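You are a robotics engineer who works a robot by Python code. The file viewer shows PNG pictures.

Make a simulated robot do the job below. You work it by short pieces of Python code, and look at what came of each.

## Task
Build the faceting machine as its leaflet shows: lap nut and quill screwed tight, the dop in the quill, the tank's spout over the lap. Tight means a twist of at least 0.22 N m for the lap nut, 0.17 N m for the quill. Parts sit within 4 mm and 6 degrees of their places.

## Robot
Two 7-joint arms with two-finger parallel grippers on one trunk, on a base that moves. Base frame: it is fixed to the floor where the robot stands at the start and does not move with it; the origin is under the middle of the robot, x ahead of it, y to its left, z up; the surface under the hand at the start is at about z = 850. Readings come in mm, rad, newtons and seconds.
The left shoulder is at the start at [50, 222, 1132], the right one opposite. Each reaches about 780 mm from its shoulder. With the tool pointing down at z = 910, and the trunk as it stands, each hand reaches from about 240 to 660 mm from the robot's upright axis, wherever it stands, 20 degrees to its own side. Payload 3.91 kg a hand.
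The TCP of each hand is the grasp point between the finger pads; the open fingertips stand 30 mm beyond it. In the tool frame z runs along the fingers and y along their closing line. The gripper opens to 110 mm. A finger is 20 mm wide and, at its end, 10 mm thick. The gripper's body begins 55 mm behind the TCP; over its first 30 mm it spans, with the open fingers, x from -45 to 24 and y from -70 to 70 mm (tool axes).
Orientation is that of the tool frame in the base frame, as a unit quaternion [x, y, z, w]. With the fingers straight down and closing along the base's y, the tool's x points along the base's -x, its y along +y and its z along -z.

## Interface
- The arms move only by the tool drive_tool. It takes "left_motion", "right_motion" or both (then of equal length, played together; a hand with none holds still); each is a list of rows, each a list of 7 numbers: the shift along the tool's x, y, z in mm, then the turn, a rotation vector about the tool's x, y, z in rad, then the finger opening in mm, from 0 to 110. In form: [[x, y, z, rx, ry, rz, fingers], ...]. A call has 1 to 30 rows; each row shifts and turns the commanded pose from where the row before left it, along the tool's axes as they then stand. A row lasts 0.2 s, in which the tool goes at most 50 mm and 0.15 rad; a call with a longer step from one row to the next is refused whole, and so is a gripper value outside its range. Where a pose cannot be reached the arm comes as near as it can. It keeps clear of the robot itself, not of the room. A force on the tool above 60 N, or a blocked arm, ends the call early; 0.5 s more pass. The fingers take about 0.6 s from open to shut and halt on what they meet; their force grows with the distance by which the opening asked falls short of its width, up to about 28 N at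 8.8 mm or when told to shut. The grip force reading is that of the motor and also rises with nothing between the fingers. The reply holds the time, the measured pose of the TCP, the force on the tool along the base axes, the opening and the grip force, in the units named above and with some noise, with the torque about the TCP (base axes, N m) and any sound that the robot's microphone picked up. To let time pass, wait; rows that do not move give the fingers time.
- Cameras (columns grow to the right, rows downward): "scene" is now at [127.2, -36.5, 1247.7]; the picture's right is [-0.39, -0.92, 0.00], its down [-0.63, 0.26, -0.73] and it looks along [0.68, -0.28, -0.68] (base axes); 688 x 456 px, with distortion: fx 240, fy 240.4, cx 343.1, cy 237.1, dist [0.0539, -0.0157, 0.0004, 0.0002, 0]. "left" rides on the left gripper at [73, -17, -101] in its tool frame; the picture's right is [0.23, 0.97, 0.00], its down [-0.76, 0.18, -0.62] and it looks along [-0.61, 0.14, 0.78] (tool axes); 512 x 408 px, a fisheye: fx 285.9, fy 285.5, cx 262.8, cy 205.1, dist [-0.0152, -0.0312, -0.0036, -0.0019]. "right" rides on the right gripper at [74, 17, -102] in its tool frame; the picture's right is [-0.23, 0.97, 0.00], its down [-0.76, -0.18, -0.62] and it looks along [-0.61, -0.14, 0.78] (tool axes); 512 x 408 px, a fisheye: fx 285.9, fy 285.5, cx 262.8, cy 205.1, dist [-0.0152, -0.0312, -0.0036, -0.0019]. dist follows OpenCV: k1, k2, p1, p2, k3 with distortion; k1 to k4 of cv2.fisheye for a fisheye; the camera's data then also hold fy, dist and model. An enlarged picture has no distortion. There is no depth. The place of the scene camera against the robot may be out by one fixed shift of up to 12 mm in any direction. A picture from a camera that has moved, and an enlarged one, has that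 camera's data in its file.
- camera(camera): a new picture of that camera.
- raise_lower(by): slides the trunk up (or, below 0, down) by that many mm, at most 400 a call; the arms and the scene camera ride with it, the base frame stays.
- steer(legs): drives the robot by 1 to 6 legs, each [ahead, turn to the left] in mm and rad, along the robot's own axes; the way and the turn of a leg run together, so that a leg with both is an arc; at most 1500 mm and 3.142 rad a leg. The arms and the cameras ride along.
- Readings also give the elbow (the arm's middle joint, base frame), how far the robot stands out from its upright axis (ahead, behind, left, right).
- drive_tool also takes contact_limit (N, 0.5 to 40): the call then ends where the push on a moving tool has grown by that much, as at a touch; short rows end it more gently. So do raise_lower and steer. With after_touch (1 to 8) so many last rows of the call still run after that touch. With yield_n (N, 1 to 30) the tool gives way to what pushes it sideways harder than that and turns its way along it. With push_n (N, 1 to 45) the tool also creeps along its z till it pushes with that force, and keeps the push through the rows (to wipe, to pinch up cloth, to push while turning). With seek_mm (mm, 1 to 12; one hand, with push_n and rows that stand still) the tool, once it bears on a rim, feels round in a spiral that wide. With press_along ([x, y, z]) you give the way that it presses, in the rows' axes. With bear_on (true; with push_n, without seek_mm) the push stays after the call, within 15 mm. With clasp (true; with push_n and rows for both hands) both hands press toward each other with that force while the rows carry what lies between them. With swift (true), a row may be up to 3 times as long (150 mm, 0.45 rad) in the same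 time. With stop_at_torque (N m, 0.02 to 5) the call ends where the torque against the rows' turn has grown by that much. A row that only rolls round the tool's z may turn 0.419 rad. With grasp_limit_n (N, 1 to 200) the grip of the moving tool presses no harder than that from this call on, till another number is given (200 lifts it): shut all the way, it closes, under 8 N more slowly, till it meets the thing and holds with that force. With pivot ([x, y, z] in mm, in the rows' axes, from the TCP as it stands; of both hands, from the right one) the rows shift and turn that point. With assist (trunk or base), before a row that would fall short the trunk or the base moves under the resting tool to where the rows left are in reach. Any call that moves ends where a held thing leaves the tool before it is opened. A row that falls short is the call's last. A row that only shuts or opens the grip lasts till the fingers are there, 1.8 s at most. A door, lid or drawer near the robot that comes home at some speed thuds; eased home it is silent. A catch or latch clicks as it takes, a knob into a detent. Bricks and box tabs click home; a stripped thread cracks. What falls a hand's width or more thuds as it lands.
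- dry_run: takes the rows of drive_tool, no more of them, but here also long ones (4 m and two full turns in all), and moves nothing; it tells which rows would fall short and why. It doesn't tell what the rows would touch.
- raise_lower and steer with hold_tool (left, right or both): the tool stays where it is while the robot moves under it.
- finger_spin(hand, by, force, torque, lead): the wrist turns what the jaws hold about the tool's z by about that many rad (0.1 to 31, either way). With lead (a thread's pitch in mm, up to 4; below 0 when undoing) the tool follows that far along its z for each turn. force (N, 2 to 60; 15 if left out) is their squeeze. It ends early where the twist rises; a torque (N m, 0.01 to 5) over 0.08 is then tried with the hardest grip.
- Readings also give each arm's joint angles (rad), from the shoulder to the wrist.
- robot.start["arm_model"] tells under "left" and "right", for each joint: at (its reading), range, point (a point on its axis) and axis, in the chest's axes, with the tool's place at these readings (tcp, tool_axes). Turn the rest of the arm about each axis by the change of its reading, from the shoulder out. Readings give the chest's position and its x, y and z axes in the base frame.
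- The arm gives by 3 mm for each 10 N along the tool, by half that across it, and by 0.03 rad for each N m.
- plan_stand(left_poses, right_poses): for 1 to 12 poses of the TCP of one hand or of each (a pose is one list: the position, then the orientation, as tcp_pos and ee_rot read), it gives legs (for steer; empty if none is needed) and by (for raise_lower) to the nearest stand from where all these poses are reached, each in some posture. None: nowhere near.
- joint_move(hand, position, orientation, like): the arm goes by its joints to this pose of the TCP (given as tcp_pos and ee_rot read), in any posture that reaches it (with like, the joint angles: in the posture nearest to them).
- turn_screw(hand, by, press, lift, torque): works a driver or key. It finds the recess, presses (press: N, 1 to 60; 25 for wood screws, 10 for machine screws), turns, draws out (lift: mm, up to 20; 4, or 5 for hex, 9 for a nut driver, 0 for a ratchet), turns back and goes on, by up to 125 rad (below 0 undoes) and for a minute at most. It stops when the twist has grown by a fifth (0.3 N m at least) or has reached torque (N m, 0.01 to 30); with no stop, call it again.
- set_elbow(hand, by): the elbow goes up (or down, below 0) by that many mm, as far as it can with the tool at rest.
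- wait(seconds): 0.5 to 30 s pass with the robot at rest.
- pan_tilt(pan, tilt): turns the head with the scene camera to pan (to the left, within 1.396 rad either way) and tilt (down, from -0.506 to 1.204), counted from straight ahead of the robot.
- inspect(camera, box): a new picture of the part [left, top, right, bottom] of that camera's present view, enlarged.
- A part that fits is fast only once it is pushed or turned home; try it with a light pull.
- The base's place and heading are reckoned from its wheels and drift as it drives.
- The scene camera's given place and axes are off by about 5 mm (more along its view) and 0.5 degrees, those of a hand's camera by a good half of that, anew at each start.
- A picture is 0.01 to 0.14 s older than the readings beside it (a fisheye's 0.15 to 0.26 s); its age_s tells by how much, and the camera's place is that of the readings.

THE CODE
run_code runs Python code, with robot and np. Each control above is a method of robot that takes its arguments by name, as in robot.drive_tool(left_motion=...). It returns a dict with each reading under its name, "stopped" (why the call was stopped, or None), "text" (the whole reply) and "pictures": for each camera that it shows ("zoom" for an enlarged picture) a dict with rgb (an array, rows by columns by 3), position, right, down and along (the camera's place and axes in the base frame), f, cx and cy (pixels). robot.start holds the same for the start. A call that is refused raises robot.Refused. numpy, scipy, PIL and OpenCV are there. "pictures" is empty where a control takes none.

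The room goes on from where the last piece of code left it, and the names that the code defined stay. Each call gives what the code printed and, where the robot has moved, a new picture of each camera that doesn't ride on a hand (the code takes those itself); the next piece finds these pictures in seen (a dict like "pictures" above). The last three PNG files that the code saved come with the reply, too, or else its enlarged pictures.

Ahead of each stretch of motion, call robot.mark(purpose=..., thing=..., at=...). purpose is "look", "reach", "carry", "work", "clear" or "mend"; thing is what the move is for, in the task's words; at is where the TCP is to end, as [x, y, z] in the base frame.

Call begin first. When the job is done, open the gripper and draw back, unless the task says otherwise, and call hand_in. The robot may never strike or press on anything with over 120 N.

Request:
begin()

```text
The code runs in /workdir/runs/start0.
clock: 0.0
left_tcp_pos: [398.3, 65.7, 1211.1]
left_ee_rot: [-0.002, 1.0, 0.0, 0.0]
left_wrist_force: [-0.5, 0.2, -0.3]
left_moment: [-0.01, -0.01, -0.02]
left_finger_gap: 109.7
left_finger_force: 0.1
left_joint angles: [2.058, 0.34, -1.321, 1.435, -1.129, 2.011, -1.885]
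left_elbow: [299.4, 306.2, 1270.3]
right_tcp_pos: [311.2, -256.4, 1183.9]
right_ee_rot: [0.0, 1.0, 0.0, 0.0]
right_wrist_force: [-0.2, 0.4, 0.0]
right_moment: [0.01, -0.01, 0.04]
right_finger_gap: 110.1
right_finger_force: 0.0
right_joint angles: [-0.101, 2.309, 0.637, 1.969, -0.71, 1.641, -2.424]
right_elbow: [85.9, -434.1, 1337.5]
trunk travel left (down, up): [-374.0, 108.0]
robot x, y, heading: [-2.0, -0.9, 0.001]
stands out: [444.0, 293.0, 371.0, 509.0]
chest position: [0.2, -0.8, 1132.5]
chest axes: [[1.0, 0.0, 0.0], [0.0, 1.0, 0.0], [0.0, 0.0, 1.0]]
head pan, tilt: [-0.396, 0.745]
at 0 s; pictures: scene
```

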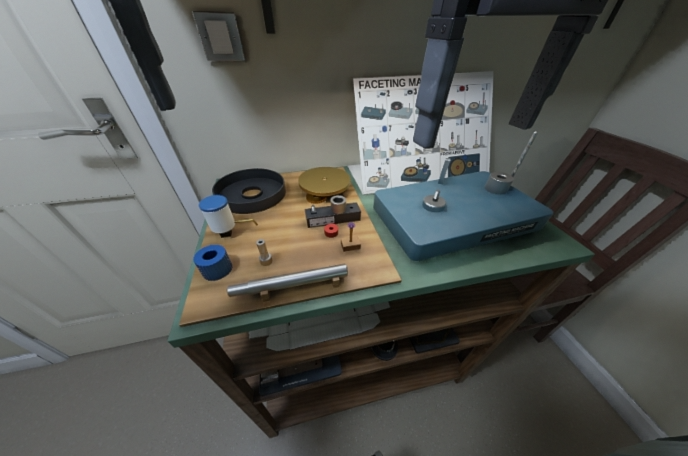

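```python
from PIL import Image
import cv2
def save(p,name):
    Image.fromarray(np.asarray(p['rgb']).astype(np.uint8)).save(name)
r=robot.inspect(camera="scene",box=[345,60,505,200]); print(r['text']); 
z=r['pictures']['zoom']; print({k:(v if k!='rgb' else v.shape) for k,v in z.items()}); save(z,'leaf.png')
r=robot.inspect(camera="scene",box=[175,155,405,330]); z2=r['pictures']['zoom']; save(z2,'parts.png')
r=robot.inspect(camera="scene",box=[365,120,565,270]); z3=r['pictures']['zoom']; save(z3,'base.png')
print(robot.start.keys()); print(robot.start['arm_model'])
print({k:(v if k!='rgb' else v.shape) for k,v in robot.start['pictures']['scene'].items()})
```

```text
3.31 times; it has an f, cx and cy of its own
{'position': array([ 127.2,  -36.5, 1247.7]), 'right': array([-0.3855, -0.9227,  0.    ]), 'down': array([-0.6263,  0.2617, -0.7344]), 'along': array([ 0.6776, -0.2831, -0.6787]), 'f': 794.9, 'cx': 78.4, 'cy': 572.5, 'age_s': 0.049, 'rgb': (452, 688, 3)}
dict_keys(['stopped', 'text', 'clock', 'left_tcp_pos', 'left_ee_rot', 'left_wrist_force', 'left_moment', 'left_finger_gap', 'left_finger_force', 'left_joint angles', 'left_elbow', 'right_tcp_pos', 'right_ee_rot', 'right_wrist_force', 'right_moment', 'right_finger_gap', 'right_finger_force', 'right_joint angles', 'right_elbow', 'trunk travel left (down, up)', 'robot x, y, heading', 'stands out', 'chest position', 'chest axes', 'head pan, tilt', 'pictures', 'arm_model'])
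{'left': {'at': [2.05722, 0.34051, -1.32087, 1.43536, -1.12958, 2.00992, -1.88548], 'range': [[-1.15192, 2.96706], [-0.40143, 2.56563], [-2.56563, 2.56563], [0.03491, 2.51327], [-2.86234, 2.86234], [-2.00713, 2.00713], [-3.00197, 3.00197]], 'point': [[50.0, 157.8, 0.0], [50.0, 222.2, 0.0], [124.4, 252.1, 39.3], [301.4, 303.4, 138.5], [343.4, 233.2, 185.5], [398.5, 64.8, 268.9], [398.5, 64.8, 213.9]], 'axis': [[0.0, -1.0, 0.0], [-0.4674, 0.0, 0.884], [-0.8333, -0.3339, -0.4406], [0.5259, -0.2331, -0.818], [-0.2814, 0.8599, -0.426], [0.9504, 0.3111, 0.0002], [-0.0005, 0.0008, 1.0]], 'slides': [False, False, False, False, False, False, False], 'tcp': [398.6, 64.6, 78.9], 'tool_axes': [[-1.0, -0.0016, -0.0005], [-0.0016, 1.0, -0.0008], [0.0005, -0.0008, -1.0]]}, 'right': {'at': [-0.10123, 2.30855, 0.63722, 1.96786, -0.71122, 1.64043, -2.42496], 'range': [[-1.15192, 2.96706], [-0.40143, 2.56563], [-2.56563, 2.56563], [0.03491, 2.51327], [-2.86234, 2.86234], [-2.00713, 2.00713], [-3.00197, 3.00197]], 'point': [[50.0, -157.8, 0.0], [50.0, -222.2, 0.0], [56.1, -288.3, 59.7], [87.1, -434.5, 206.3], [164.2, -384.6, 227.8], [311.5, -256.3, 241.6], [311.5, -256.3, 186.6]], 'axis': [[0.0, -1.0, 0.0], [-0.9949, 0.0, 0.1011], [0.068, -0.74, 0.6691], [-0.5318, 0.5406, 0.6519], [0.7522, 0.6552, 0.0703], [-0.6569, 0.754, 0.001], [-0.0002, 0.0012, -1.0]], 'slides': [False, False, False, False, False, False, False], 'tcp': [311.5, -256.1, 51.6], 'tool_axes': [[-1.0, 0.0, 0.0002], [0.0, 1.0, 0.0012], [-0.0002, 0.0012, -1.0]]}}
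{'position': array([ 127.2,  -36.5, 1247.7]), 'right': array([-0.3855, -0.9227,  0.    ]), 'down': array([-0.6263,  0.2617, -0.7344]), 'along': array([ 0.6776, -0.2831, -0.6787]), 'f': 240.0, 'cx': 343.1, 'cy': 237.1, 'fy': 240.4, 'dist': array([ 0.0539, -0.0157,  0.0004,  0.0002,  0.    ]), 'model': 'radial', 'age_s': 0.049, 'rgb': (456, 688, 3)}
at 0 s; pictures: leaf.png, parts.png, base.png
```

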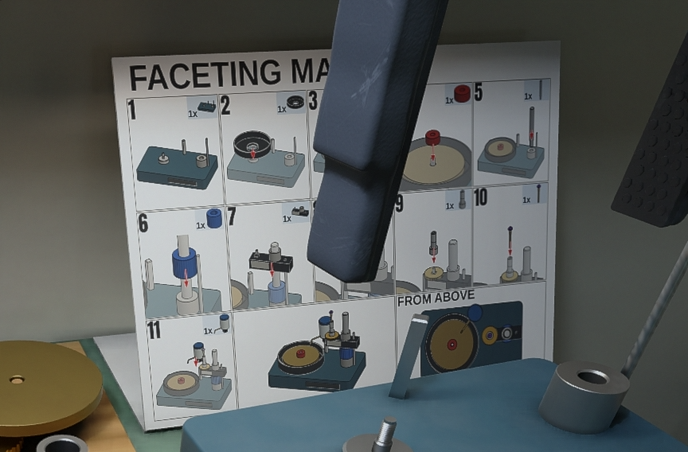

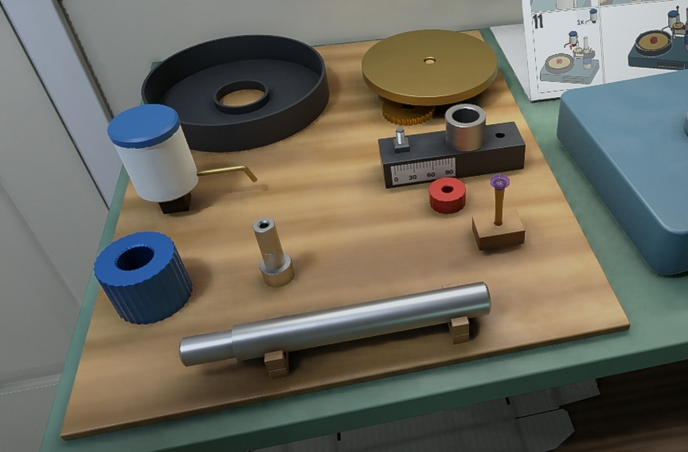

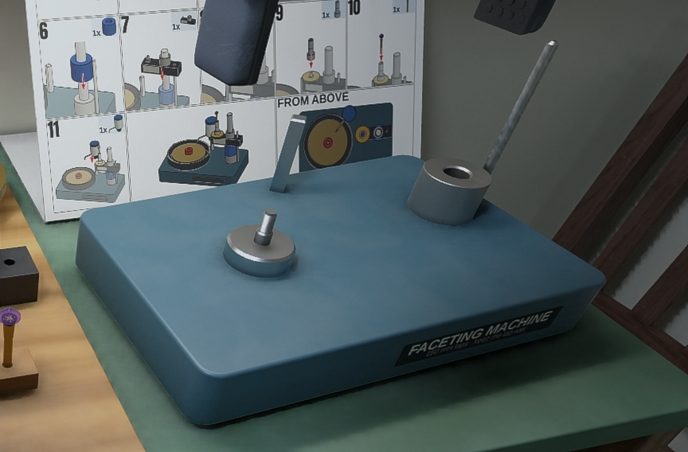

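```python
pl=robot.camera(camera="left")['pictures']['left']; save(pl,'l.png')
pr=robot.camera(camera="right")['pictures']['right']; save(pr,'r.png')
print({k:(v if k!='rgb' else v.shape) for k,v in pl.items()})
print({k:(v if k!='rgb' else v.shape) for k,v in pr.items()})
def zoom(cam,box,name=None):
    r=robot.inspect(camera=cam,box=[int(b) for b in box]); z=r['pictures']['zoom']
    if name: save(z,name)
    return z
a=zoom('scene',[350,85,425,140]); b=zoom('scene',[425,80,500,135]); c=zoom('scene',[350,120,425,175]); d=zoom('scene',[425,115,500,170])
e=zoom('scene',[355,145,430,200]); f=zoom('scene',[420,140,495,195])
print([x['rgb'].shape for x in (a,b,c,d,e,f)])
def grid(ims,n,name):
    ims=[np.asarray(i['rgb'] if isinstance(i,dict) else i) for i in ims]
    H=max(i.shape[0] for i in ims);W=max(i.shape[1] for i in ims)
    rows=(len(ims)+n-1)//n
    out=np.zeros((H*rows,W*n,3),np.uint8)
    for k,i in enumerate(ims): out[(k//n)*H:(k//n)*H+i.shape[0],(k%n)*W:(k%n)*W+i.shape[1]]=i
    Image.fromarray(out).save(name)
grid([a,b,c,d,e,f],2,'g.png')
```

```text
{'position': array([ 326.2,   49. , 1313. ]), 'right': array([-0.2284,  0.9736, -0.0017]), 'down': array([0.7606, 0.1795, 0.6238]), 'along': array([ 0.6077,  0.1412, -0.7816]), 'f': 285.9, 'cx': 262.8, 'cy': 205.1, 'fy': 285.5, 'dist': array([-0.0152, -0.0312, -0.0036, -0.0019]), 'model': 'fisheye', 'age_s': 0.189, 'rgb': (408, 512, 3)}
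{'position': array([ 238.5, -239.3, 1286.4]), 'right': array([0.228 , 0.9736, 0.    ]), 'down': array([ 0.7613, -0.1783,  0.6234]), 'along': array([ 0.6069, -0.1421, -0.7819]), 'f': 285.9, 'cx': 262.8, 'cy': 205.1, 'fy': 285.5, 'dist': array([-0.0152, -0.0312, -0.0036, -0.0019]), 'model': 'fisheye', 'age_s': 0.186, 'rgb': (408, 512, 3)}
[(452, 688, 3), (452, 688, 3), (452, 688, 3), (452, 688, 3), (452, 688, 3), (452, 688, 3)]
at 0 s; pictures: l.png, r.png, g.png
```

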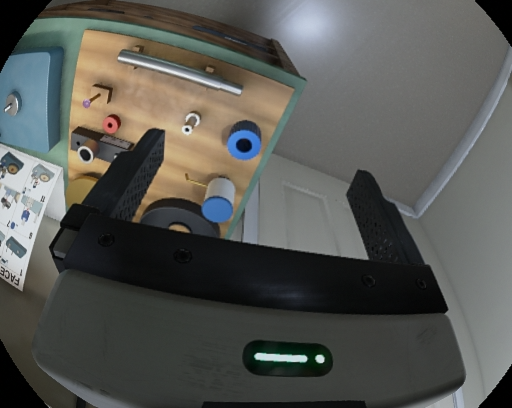

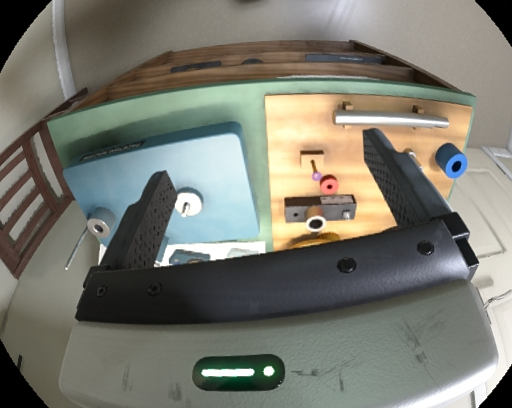

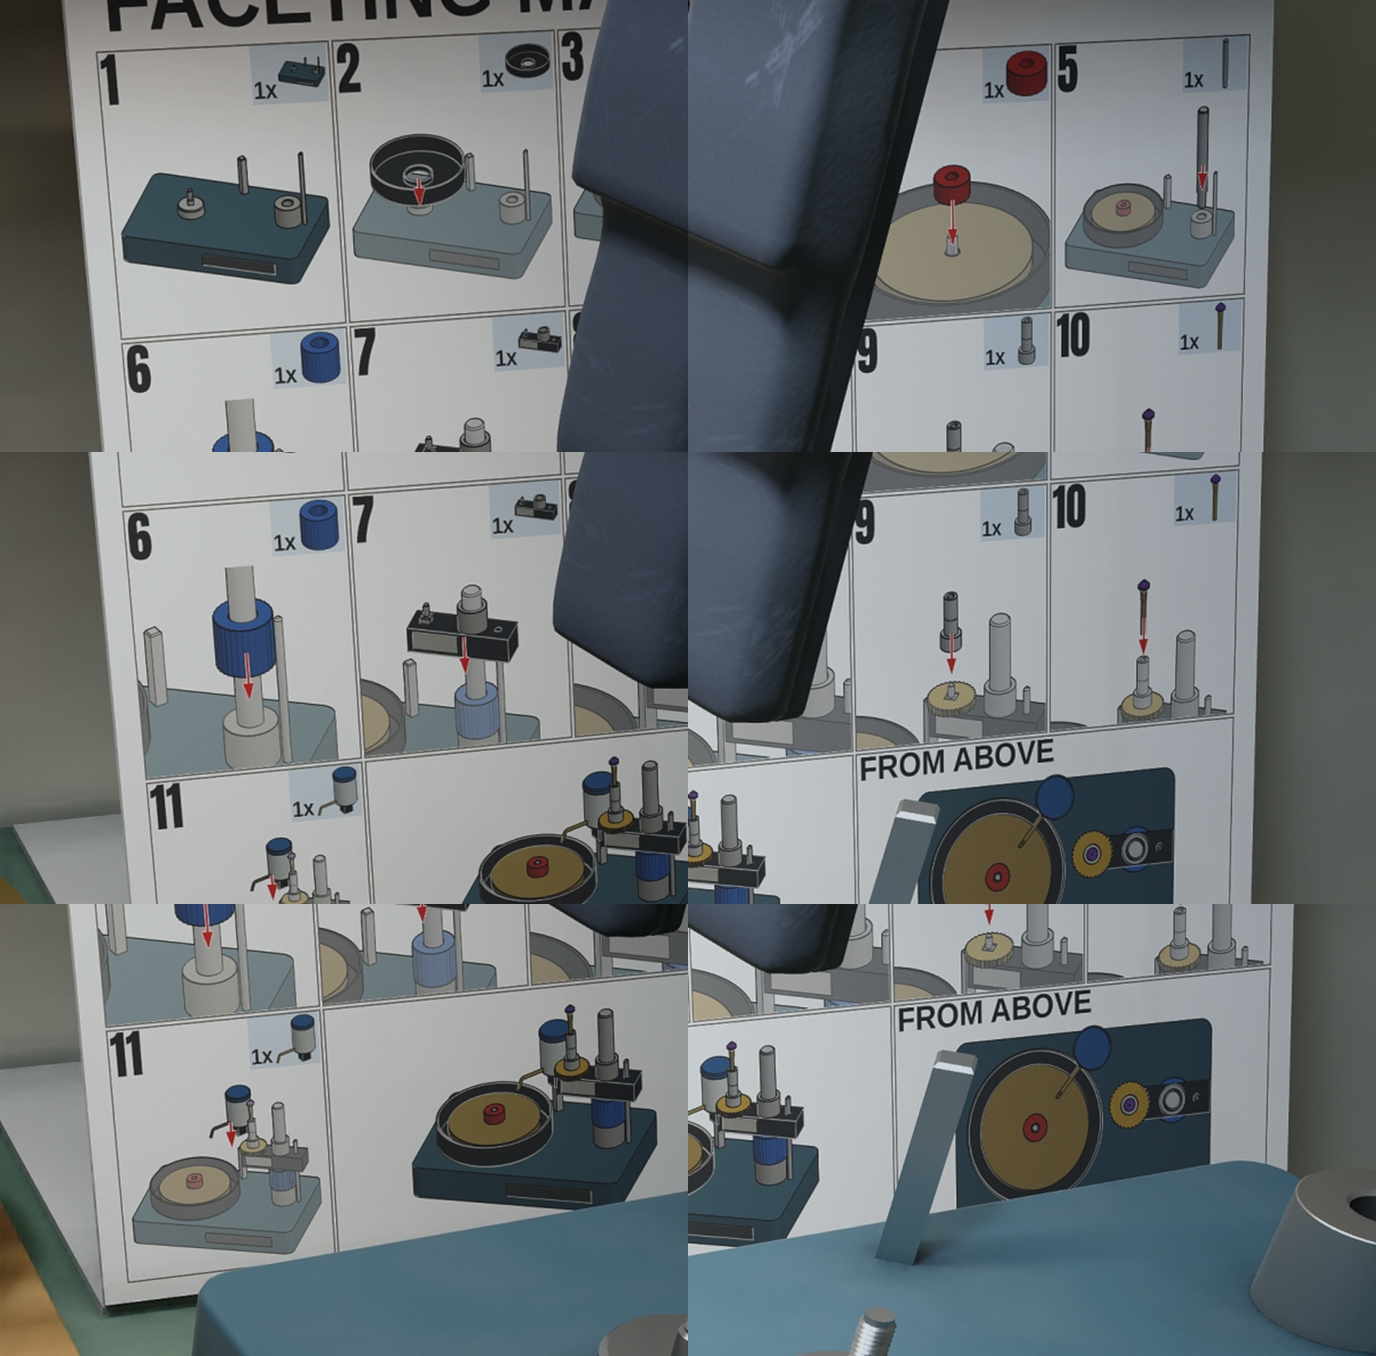

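```python
Z={}
Z['s_pan']=zoom('scene',[205,160,300,220]); Z['s_lap']=zoom('scene',[285,158,370,215]); Z['s_head']=zoom('scene',[295,190,375,255]); Z['s_tank']=zoom('scene',[185,188,270,245])
grid([Z[k] for k in ('s_pan','s_lap','s_head','s_tank')],2,'g1.png')
Z['s_col']=zoom('scene',[185,232,280,290]); Z['s_mast']=zoom('scene',[220,245,355,315]); Z['s_spin']=zoom('scene',[410,155,480,220]); Z['s_sock']=zoom('scene',[465,125,555,200])
grid([Z[k] for k in ('s_col','s_mast','s_spin','s_sock')],2,'g2.png')
for k in Z: print(k,Z[k]['f'],Z[k]['cx'],Z[k]['cy'])
```

```text
s_pan 1772.2 1004.0 570.7
s_lap 1920.3 468.1 628.4
s_head 1676.6 400.1 327.7
s_tank 1920.3 1255.1 389.8
s_col 1786.3 1154.5 49.6
s_mast 1236.7 626.5 6.9
s_spin 1687.3 -362.6 570.6
s_sock 1474.5 -653.5 673.3
at 0 s; pictures: g1.png, g2.png
```

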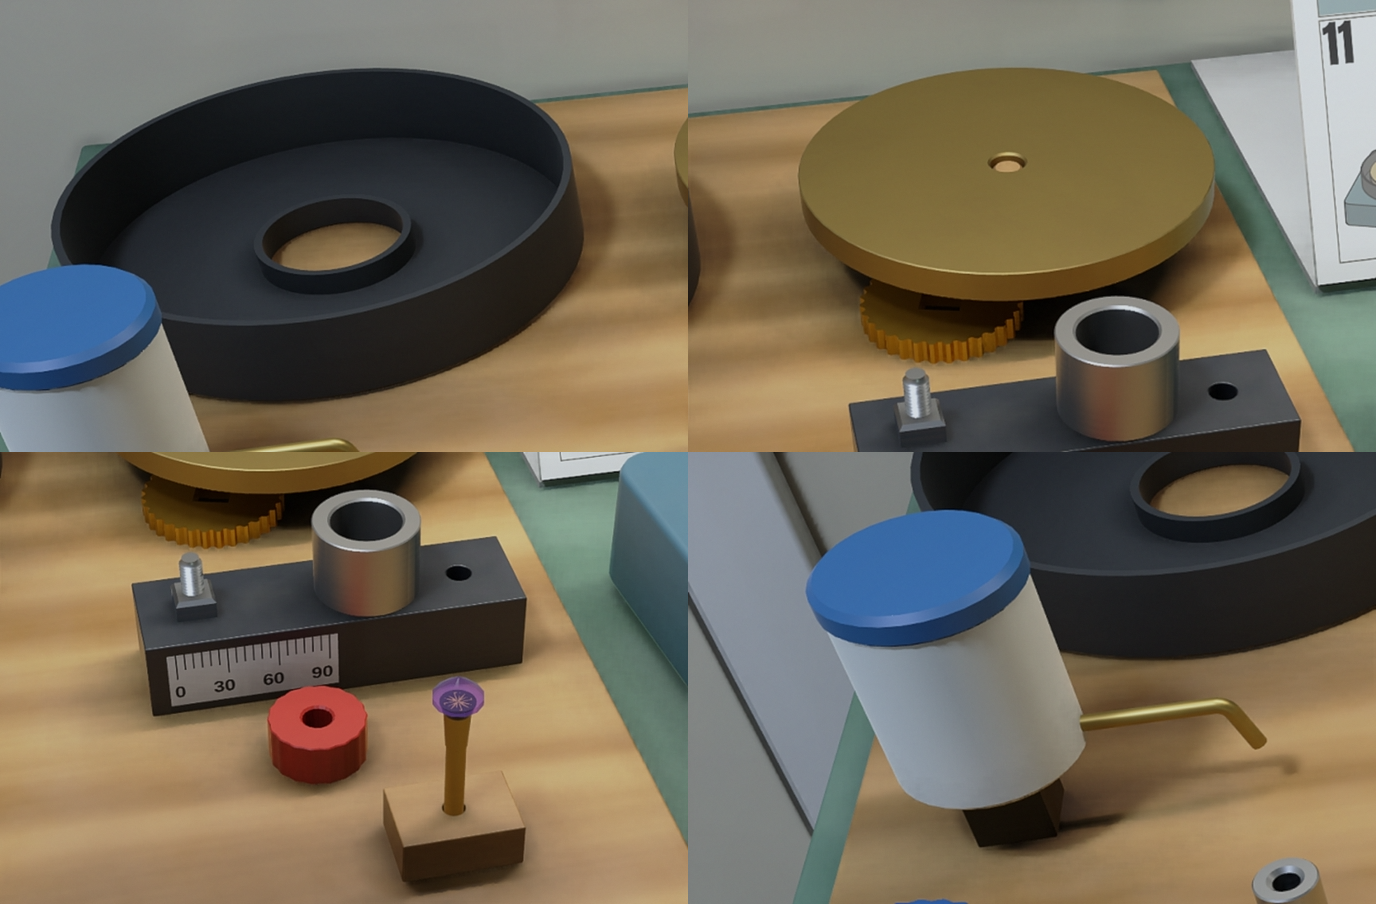

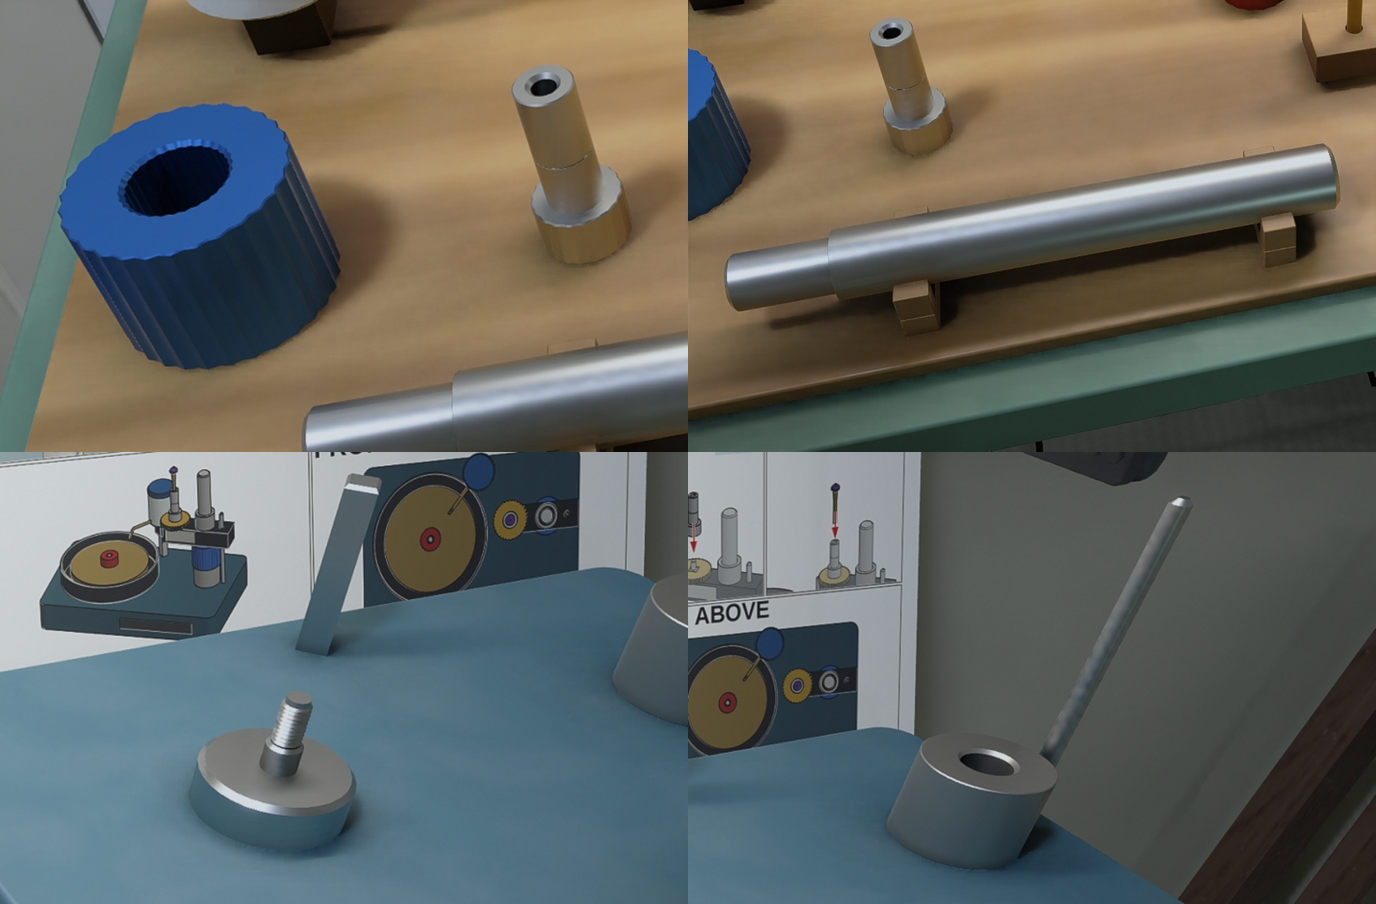

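```python
Z['r_head']=zoom('right',[275,140,375,255]); Z['r_mast']=zoom('right',[325,90,475,190]); Z['r_spin']=zoom('right',[160,175,225,230]); Z['r_sock']=zoom('right',[55,195,130,280])
grid([Z[k] for k in ('r_head','r_mast','r_spin','r_sock')],2,'g1.png')
Z['l_head']=zoom('left',[60,75,150,185]); Z['l_mast']=zoom('left',[110,35,255,110]); Z['l_col']=zoom('left',[170,100,275,170]); Z['l_tank']=zoom('left',[135,165,250,240])
grid([Z[k] for k in ('l_head','l_mast','l_col','l_tank')],2,'g2.png')
for k in Z: print(k,Z[k]['f'],Z[k]['cx'],Z[k]['cy'],Z[k]['rgb'].shape,Z[k]['along'])
```

```text
s_pan 1772.2 1004.0 570.7 (452, 688, 3) [ 0.6776 -0.2831 -0.6787]
s_lap 1920.3 468.1 628.4 (452, 688, 3) [ 0.6776 -0.2831 -0.6787]
s_head 1676.6 400.1 327.7 (452, 688, 3) [ 0.6776 -0.2831 -0.6787]
s_tank 1920.3 1255.1 389.8 (452, 688, 3) [ 0.6776 -0.2831 -0.6787]
s_col 1786.3 1154.5 49.6 (452, 688, 3) [ 0.6776 -0.2831 -0.6787]
s_mast 1236.7 626.5 6.9 (452, 688, 3) [ 0.6776 -0.2831 -0.6787]
s_spin 1687.3 -362.6 570.6 (452, 688, 3) [ 0.6776 -0.2831 -0.6787]
s_sock 1474.5 -653.5 673.3 (452, 688, 3) [ 0.6776 -0.2831 -0.6787]
r_head 1180.7 -19.8 290.5 (512, 512, 3) [ 0.6069 -0.1421 -0.7819]
r_mast 620.2 -137.6 448.8 (512, 512, 3) [ 0.6069 -0.1421 -0.7819]
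r_spin 1910.0 744.2 274.4 (512, 512, 3) [ 0.6069 -0.1421 -0.7819]
r_sock 1146.8 1090.2 84.7 (512, 512, 3) [ 0.6069 -0.1421 -0.7819]
l_head 883.1 881.7 571.9 (512, 512, 3) [ 0.6077  0.1412 -0.7816]
l_mast 742.2 532.9 681.7 (512, 512, 3) [ 0.6077  0.1412 -0.7816]
l_col 1277.1 454.2 592.7 (512, 512, 3) [ 0.6077  0.1412 -0.7816]
l_tank 1160.4 563.5 267.6 (512, 512, 3) [ 0.6077  0.1412 -0.7816]
at 0 s; pictures: g1.png, g2.png
```

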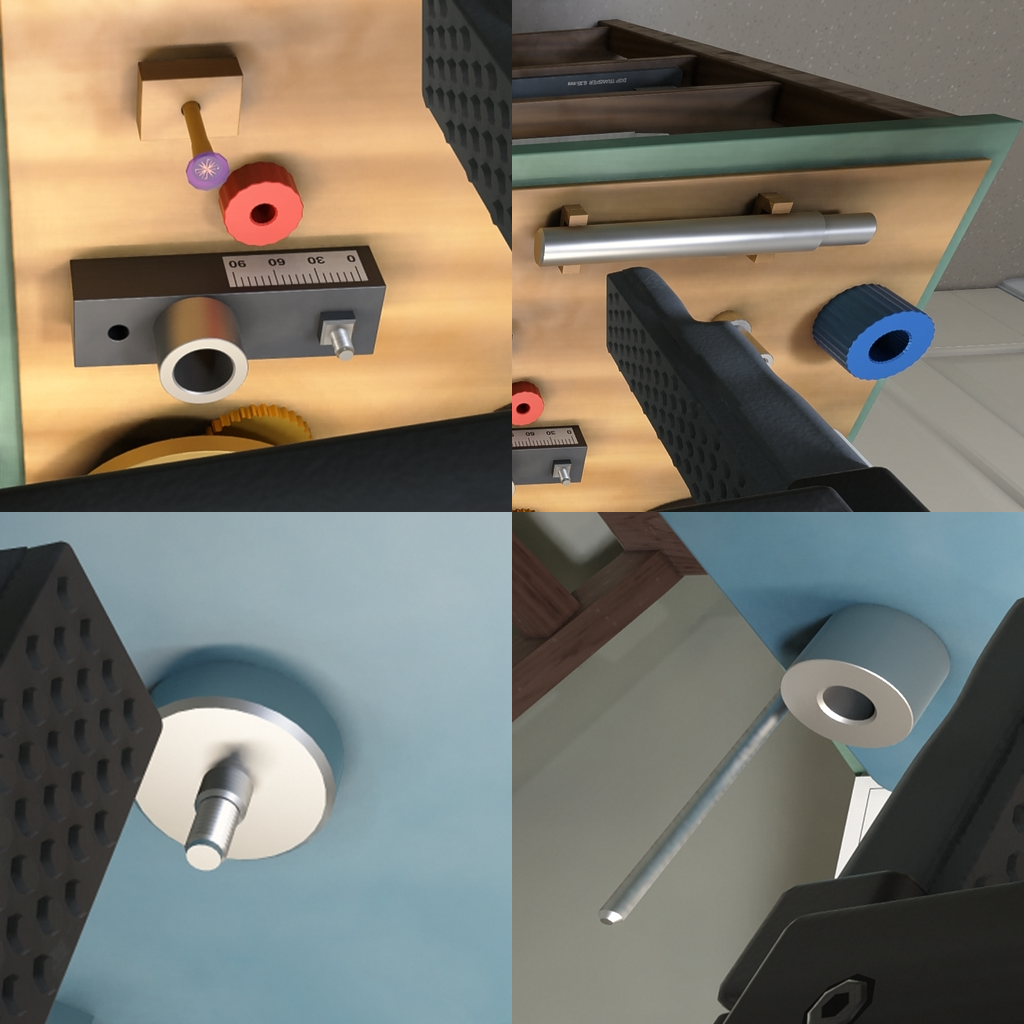

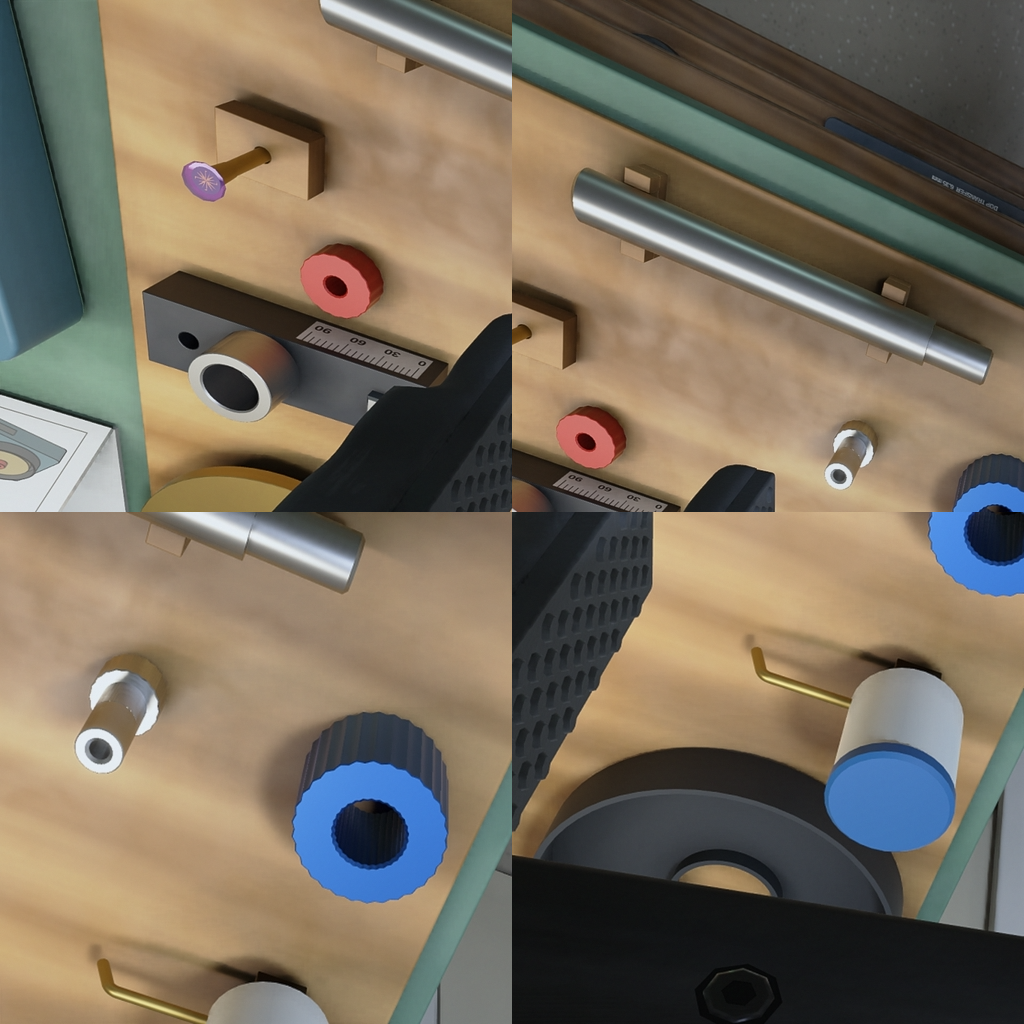

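```python
from scipy.spatial.transform import Rotation as Rot
from scipy.optimize import least_squares
np.set_printoptions(precision=2,suppress=True,linewidth=150)
def camR(p):
    M=np.array([p['right'],p['down'],p['along']],float).T
    U,_,Vt=np.linalg.svd(M); return U@Vt
def ray(p,u,v):
    if 'dist' in p and p.get('dist') is not None:
        K=np.array([[p['f'],0,p['cx']],[0,p['fy'],p['cy']],[0,0,1.]])
        pt=np.array([[[u,v]]],float)
        if p['model']=='fisheye': x,y=cv2.fisheye.undistortPoints(pt,K,np.array(p['dist'],float))[0,0]
        else: x,y=cv2.undistortPoints(pt,K,np.array(p['dist'],float))[0,0]
    else: x=(u-p['cx'])/p['f']; y=(v-p['cy'])/p['f']
    d=camR(p)@np.array([x,y,1.]); return np.array(p['position'],float),d/np.linalg.norm(d)
def proj(p,X):
    X=np.atleast_2d(X); c=(X-np.array(p['position']))@camR(p)
    if 'dist' in p and p.get('dist') is not None:
        K=np.array([[p['f'],0,p['cx']],[0,p['fy'],p['cy']],[0,0,1.]])
        if p['model']=='fisheye': return cv2.fisheye.projectPoints(c.reshape(-1,1,3),np.zeros(3),np.zeros(3),K,np.array(p['dist'],float))[0][:,0]
        return cv2.projectPoints(c.reshape(-1,1,3),np.zeros(3),np.zeros(3),K,np.array(p['dist'],float))[0][:,0]
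    return np.c_[p['cx']+p['f']*c[:,0]/c[:,2],p['cy']+p['f']*c[:,1]/c[:,2]]
def tri(obs):
    A=np.zeros((3,3));b=np.zeros(3);rs=[ray(*o) for o in obs]
    for o,d in rs:
        M=np.eye(3)-np.outer(d,d);A+=M;b+=M@o
    X=np.linalg.solve(A,b)
    return X,np.array([np.linalg.norm(np.cross(X-o,d)) for o,d in rs])
def onz(p,u,v,z):
    o,d=ray(p,u,v); return o+d*(z-o[2])/d[2]
F={
'nut':[('s_head',317.5,717-452),('r_head',263,212),('l_head',335,286)],
'bush':[('s_head',366,519.5-452),('r_head',203.5,370.5),('l_head',230.5,386.5)],
'hhole':[('s_head',458.5,572.5-452),('r_head',118.5,332),('l_head',188.5,340.5)],
'stud':[('s_head',189.5,557-452),('r_head',346,355)],
'dop':[('s_head',458,694-452),('r_head',208,171),('l_head',203,181)],
'dophole':[('s_head',454,808-452),('r_head',191,108),('l_head',263,155)],
'quill':[('s_col',542,86),('l_col',99,750-512)],
'collar':[('s_col',176,179),('l_col',370,832-512),('r_mast',892-512,345)],
'tank':[('s_tank',916-688,565-452),('l_tank',890-512,802-512)],
'spin':[('s_spin',298,697-452),('r_spin',203.5,857-512)],
'sock':[('s_sock',989-688,762-452),('r_sock',847-512,703-512)],
'rod':[('s_sock',1183-688,499-452),('r_sock',608-512,921-512)],
'hc1':[('s_head',525,598-452),('r_head',74,301),('l_head',143,291)],
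'hc2':[('s_head',497,538-452),('r_head',74,366),('l_head',149,359)],
'hc3':[('s_head',146,649-452),('r_head',385,287)],
'hc4':[('s_head',132,584-452),('r_head',374,353)],
'hb1':[('s_head',522,662-452),('r_head',71,260),('l_head',179,271)],
'hb3':[('s_head',154,715-452),('r_head',369,246)],
'spout':[('s_tank',1260-688,744-452),('l_tank',756-512,650-512)],
}
for k,v in F.items():
    X,e=tri([(Z[a],u,w) for a,u,w in v]); print(k,X,e)
    if len(v)==3: print('    hands only',tri([(Z[a],u,w) for a,u,w in v[1:]]))
```

```text
nut [ 554.88 -186.03  862.1 ] [2.84 1.25 3.29]
    hands only (array([ 553.56, -186.98,  864.82]), array([1.87, 1.87]))
bush [ 600.56 -223.22  906.11] [2.17 1.16 1.77]
    hands only (array([ 599.83, -224.17,  906.84]), array([0.96, 0.96]))
hhole [ 595.85 -257.82  876.96] [1.86 1.18 2.46]
    hands only (array([ 594.82, -258.2 ,  878.72]), array([1.61, 1.61]))
stud [ 617.8  -159.81  893.8 ] [1.43 1.43]
dop [ 495.3  -211.05  909.68] [1.32 0.82 1.95]
    hands only (array([ 494.72, -211.29,  911.27]), array([1.25, 1.25]))
dophole [ 496.07 -211.22  860.68] [2.21 0.88 3.03]
    hands only (array([ 495.08, -211.24,  864.3 ]), array([1.66, 1.66]))
quill [517.68 -22.   910.8 ] [4.88 4.88]
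collar [535.1   72.47 894.64] [7.45 5.99 1.75]
    hands only (array([533.01,  66.9 , 898.98]), array([1.44, 1.44]))
tank [631.    48.21 953.81] [4.83 4.83]
spin [ 496.81 -432.18  941.85] [0.69 0.69]
sock [ 491.61 -625.41  937.24] [1.24 1.24]
rod [ 487.23 -655.68 1043.49] [1.84 1.84]
hc1 [ 573.34 -274.5   875.99] [1.81 0.65 2.23]
    hands only (array([ 572.25, -274.59,  878.18]), array([1.23, 1.23]))
hc2 [ 612.63 -281.59  875.83] [1.85 1.   2.47]
    hands only (array([ 611.45, -281.75,  877.86]), array([1.55, 1.55]))
hc3 [ 602.9  -136.38  869.72] [1.16 1.16]
hc4 [ 641.42 -142.41  870.88] [1.32 1.32]
hb1 [ 573.18 -274.44  846.28] [1.93 1.04 2.92]
    hands only (array([ 571.89, -274.18,  849.38]), array([1.79, 1.79]))
hb3 [ 602.33 -135.89  839.16] [0.91 0.91]
spout [626.56 -22.28 872.48] [5.09 5.09]
at 0 s; pictures: none, as the robot has not moved
```

```python
S0=robot.start['pictures']['scene']
for n,(u,v,zz) in dict(tl=(168,341,840),tr=(594,254,840),bl=(180,324,845),br=(401,280,845),footL=(271,437,0),footR=(460,384,0),base250=(378,450,250),base400=(378,450,400),base100=(378,450,100),chair=(541,341,0),chairtop=(588,128,950),leafTL=(353,78,1100),leafBL=(361,195,840)).items(): print(n,onz(S0,u,v,zz))
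def circ(p,pts,z):
    P=np.array([onz(p,u,v,z)[:2] for u,v in pts])
    A=np.c_[2*P,np.ones(len(P))]; s=np.linalg.lstsq(A,(P**2).sum(1),rcond=None)[0]
    r=np.sqrt(s[2]+s[0]**2+s[1]**2); return s[:2],2*r,np.std(np.linalg.norm(P-s[:2],axis=1))
for zz in (870,875,880):
    print('pan rim',zz,circ(Z['s_pan'],[(52,228),(380,68),(572,165),(240,325),(150,120),(480,268)],zz))
print('pan foot',circ(Z['s_pan'],[(583,235),(280,400),(400,379),(500,332),(190,392)],843))
for zz in (850,855):print('ring',circ(Z['s_pan'],[(254,243),(411,227),(345,196),(320,277)],zz))
for zz in (875,885,895):print('lap',circ(Z['s_lap'],[(799-688,178),(1214-688,165),(1015-688,68),(1000-688,273)],zz))
print('gear',circ(Z['s_lap'],[(860-688,305),(1024-688,305),(942-688,345)],850))
print('platter',tri([(Z['s_spin'],276,768-452),(Z['r_spin'],229,782-512)]))
print('platter',circ(Z['s_spin'],[(196,770-452),(356,785-452),(290,815-452),(265,728-452)],910))
print('platter foot',circ(Z['s_spin'],[(189,797-452),(348,818-452),(280,850-452),(220,832-452)],890))
p=zoom('scene',[320,400,440,456],'g1.png')
```

```text
tl [411.48 162.12 840.  ]
tr [ 265.88 -704.87  840.  ]
bl [433.27 144.22 845.  ]
br [ 363.05 -264.52  845.  ]
footL [407.41 156.54   0.  ]
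footR [ 263.77 -668.45    0.  ]
base250 [ 193.07 -180.28  250.  ]
base400 [ 183.17 -158.66  400.  ]
base100 [ 202.97 -201.89  100.  ]
chair [  264.79 -1188.       0.  ]
chairtop [  603.33 -1117.54   950.  ]
leafTL [ 909.05 -395.18 1100.  ]
leafBL [ 689.02 -331.    840.  ]
pan rim 870 (array([829.67, -24.45]), np.float64(203.71978267640833), np.float64(0.7326219442249878))
pan rim 875 (array([820.37, -24.61]), np.float64(201.0229362020067), np.float64(0.7229234805737075))
pan rim 880 (array([811.07, -24.77]), np.float64(198.32608972760227), np.float64(0.7132250169224519))
pan foot (array([821.92, -22.57]), np.float64(205.3640266795831), np.float64(0.9078879754032746))
ring (array([821.43, -24.16]), np.float64(62.90363928694958), np.float64(0.08873332189476343))
ring (array([812.7 , -24.31]), np.float64(62.1127964495214), np.float64(0.08761774077970172))
lap (array([ 767.01, -241.35]), np.float64(159.00235482200586), np.float64(0.5722044662548377))
lap (array([ 749.85, -235.85]), np.float64(154.7361258222147), np.float64(0.556851515724832))
lap (array([ 732.68, -230.35]), np.float64(150.46989682243134), np.float64(0.541498565194791))
gear (array([ 723.43, -199.03]), np.float64(61.9141268919842), np.float64(1.6909180222580963e-11))
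platter (array([ 496.91, -432.21,  913.1 ]), array([0.67, 0.67]))
platter (array([ 498.84, -434.59]), np.float64(54.585661474181364), np.float64(0.21956858280725736))
platter foot (array([ 504.06, -442.18]), np.float64(55.73409247528438), np.float64(0.11117279571431649))
at 0 s; pictures: g1.png
```

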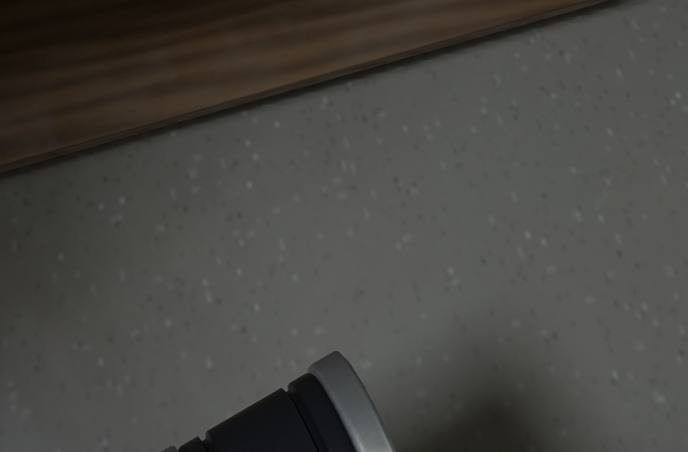

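```python
Z['l_lap']=zoom('left',[55,155,120,220]); Z['r_lap']=zoom('right',[280,215,350,265]); Z['l_leaf']=zoom('left',[0,140,70,295]); Z['l_spin']=zoom('left',[0,80,45,130])
grid([Z[k] for k in ('l_lap','r_lap','l_leaf','l_spin')],2,'g1.png')
Z['s_gear']=zoom('scene',[300,185,360,210],'g2.png')
Z['s_rf']=zoom('scene',[390,0,630,160],'g3.png')
```

```text
at 0 s; pictures: g1.png, g2.png, g3.png
```

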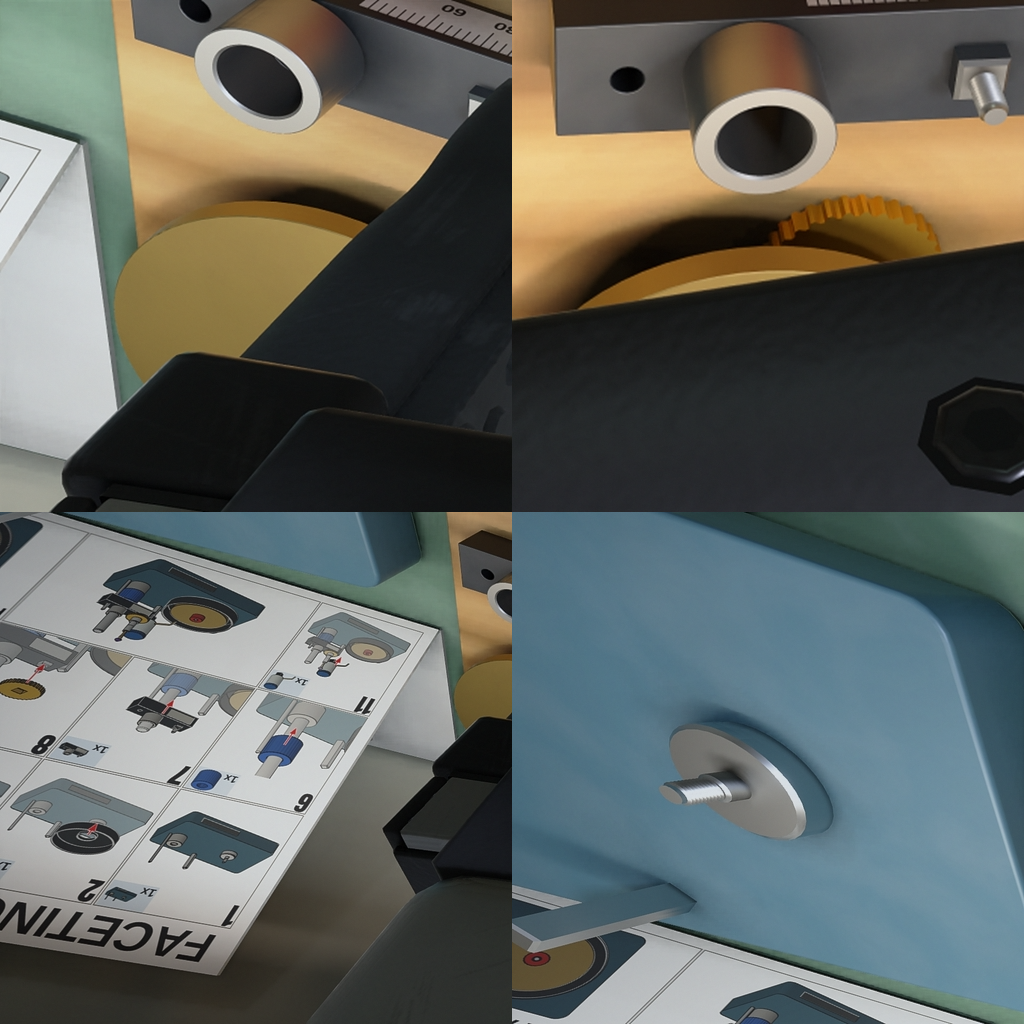

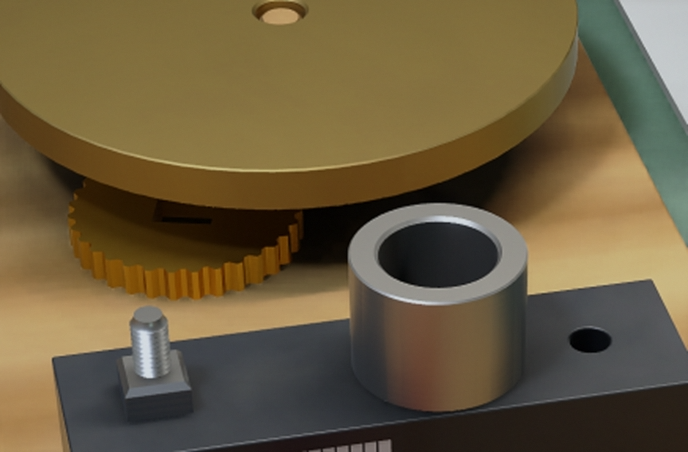

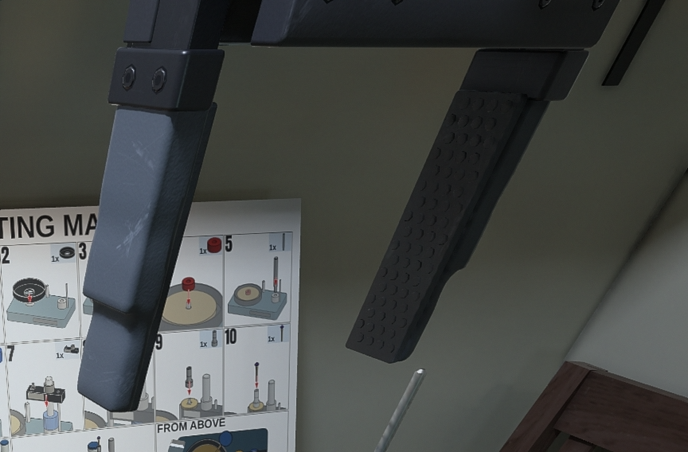

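```python
for zz in (865,875,885,895,905,915):
    print(zz,'s',circ(Z['s_lap'],[(799-688,178),(1214-688,165),(1015-688,68),(1000-688,273)],zz), onz(Z['s_lap'],1007-688,161,zz))
    c=onz(Z['s_lap'],1007-688,161,zz)
    print('   l',[round(float(np.linalg.norm(onz(Z['l_lap'],u,v,zz)-c)),1) for u,v in [(113,297),(250,216),(350,237),(140,383),(135,250),(190,221)]])
    print('   r',[round(float(np.linalg.norm(onz(Z['r_lap'],u,v,zz)-c)),1) for u,v in [(640-512,300),(720-512,276),(800-512,271)]])
print(tri([(Z['s_spin'],298,697-452),(Z['r_spin'],203.5,857-512),(Z['l_spin'],671-512,794-512)]))
print('post top',tri([(Z['s_spin'],364,478-452),(Z['l_spin'],520-512,940-512)]))
print('post foot',tri([(Z['s_spin'],296,650-452),(Z['l_spin'],697-512,902-512)]))
print('leaf BL',tri([(Z['s_lap'],1316-688,287),(Z['l_lap'],80,142)]))
print('leaf TL',tri([(z,112,57),(Z['l_leaf'],220,975-512)]))
```

```text
865 s (array([ 784.18, -246.84]), np.float64(163.26858382177616), np.float64(0.5875574167849029)) [ 785.45 -247.11  865.  ]
   l [93.6, 94.9, 91.7, 88.3, 95.7, 96.0]
   r [90.3, 92.8, 93.9]
875 s (array([ 767.01, -241.35]), np.float64(159.00235482200586), np.float64(0.5722044662548377)) [ 768.25 -241.6   875.  ]
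   l [87.9, 85.7, 83.0, 86.3, 88.1, 87.2]
   r [85.6, 86.3, 86.1]
885 s (array([ 749.85, -235.85]), np.float64(154.7361258222147), np.float64(0.556851515724832)) [ 751.05 -236.1   885.  ]
   l [82.7, 76.6, 74.4, 84.9, 80.9, 78.6]
   r [81.3, 80.2, 78.5]
895 s (array([ 732.68, -230.35]), np.float64(150.46989682243134), np.float64(0.541498565194791)) [ 733.85 -230.6   895.  ]
   l [78.1, 67.5, 65.8, 84.2, 74.0, 70.0]
   r [77.7, 74.4, 71.1]
905 s (array([ 715.51, -224.86]), np.float64(146.20366782264585), np.float64(0.5261456146646858)) [ 716.65 -225.09  905.  ]
   l [74.1, 58.4, 57.4, 84.1, 67.5, 61.6]
   r [74.7, 69.2, 64.1]
915 s (array([ 698.35, -219.36]), np.float64(141.93743882285833), np.float64(0.5107926641346633)) [ 699.45 -219.59  915.  ]
   l [70.9, 49.3, 49.2, 84.6, 61.6, 53.4]
   r [72.5, 64.7, 57.5]
(array([ 501.24, -435.64,  938.09]), array([1.55, 1.41, 1.4 ]))
post top (array([ 589.68, -531.64,  960.82]), array([0.82, 0.82]))
post foot (array([ 590.6 , -525.06,  888.46]), array([0.61, 0.61]))
leaf BL (array([ 687.19, -338.88,  844.02]), array([2.5, 2.5]))
leaf TL (array([ 828.11, -358.74, 1113.69]), array([1.25, 1.25]))
at 0 s; pictures: none, as the robot has not moved
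```

```python
Z['s_lf']=zoom('scene',[100,0,200,125])
Z['s_leaf']=z; Z['s_parts']=z2; Z['s_base']=z3
Z['r_f1']=zoom('right',[120,160,200,240]); Z['r_f2']=zoom('right',[345,115,425,195])
Z['l_f1']=zoom('left',[110,115,190,195]); Z['l_f2']=zoom('left',[330,160,410,240])
grid([Z[k] for k in ('r_f1','r_f2','l_f1','l_f2')],2,'g1.png'); save(Z['s_lf'],'g2.png')
robot.mark(purpose="look",thing="floor before the shelf",at=[311,-256,1184])
r=robot.pan_tilt(pan=-0.25,tilt=1.15); print(r['text'])
```

```text
clock: 1.3
left_tcp_pos: [398.3, 65.7, 1211.1]
left_ee_rot: [-0.002, 1.0, 0.0, 0.0]
left_wrist_force: [0.3, -0.1, 0.1]
left_moment: [0.03, -0.02, 0.01]
left_finger_gap: 109.7
left_finger_force: 0.0
left_joint angles: [2.058, 0.34, -1.321, 1.435, -1.129, 2.011, -1.885]
left_elbow: [299.4, 306.2, 1270.3]
right_tcp_pos: [311.2, -256.4, 1183.8]
right_ee_rot: [0.0, 1.0, 0.0, 0.0]
right_wrist_force: [0.3, -0.1, 0.2]
right_moment: [-0.02, 0.0, -0.02]
right_finger_gap: 110.1
right_finger_force: 0.0
right_joint angles: [-0.101, 2.309, 0.637, 1.969, -0.71, 1.641, -2.424]
right_elbow: [85.9, -434.1, 1337.5]
trunk travel left (down, up): [-374.0, 108.0]
robot x, y, heading: [-2.0, -0.9, 0.001]
stands out: [444.0, 293.0, 371.0, 509.0]
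chest position: [0.2, -0.8, 1132.5]
chest axes: [[1.0, 0.0, 0.0], [0.0, 1.0, 0.0], [0.0, 0.0, 1.0]]
head pan, tilt: [-0.251, 1.15]
at 1 s; pictures: scene, g1.png, g2.png
```

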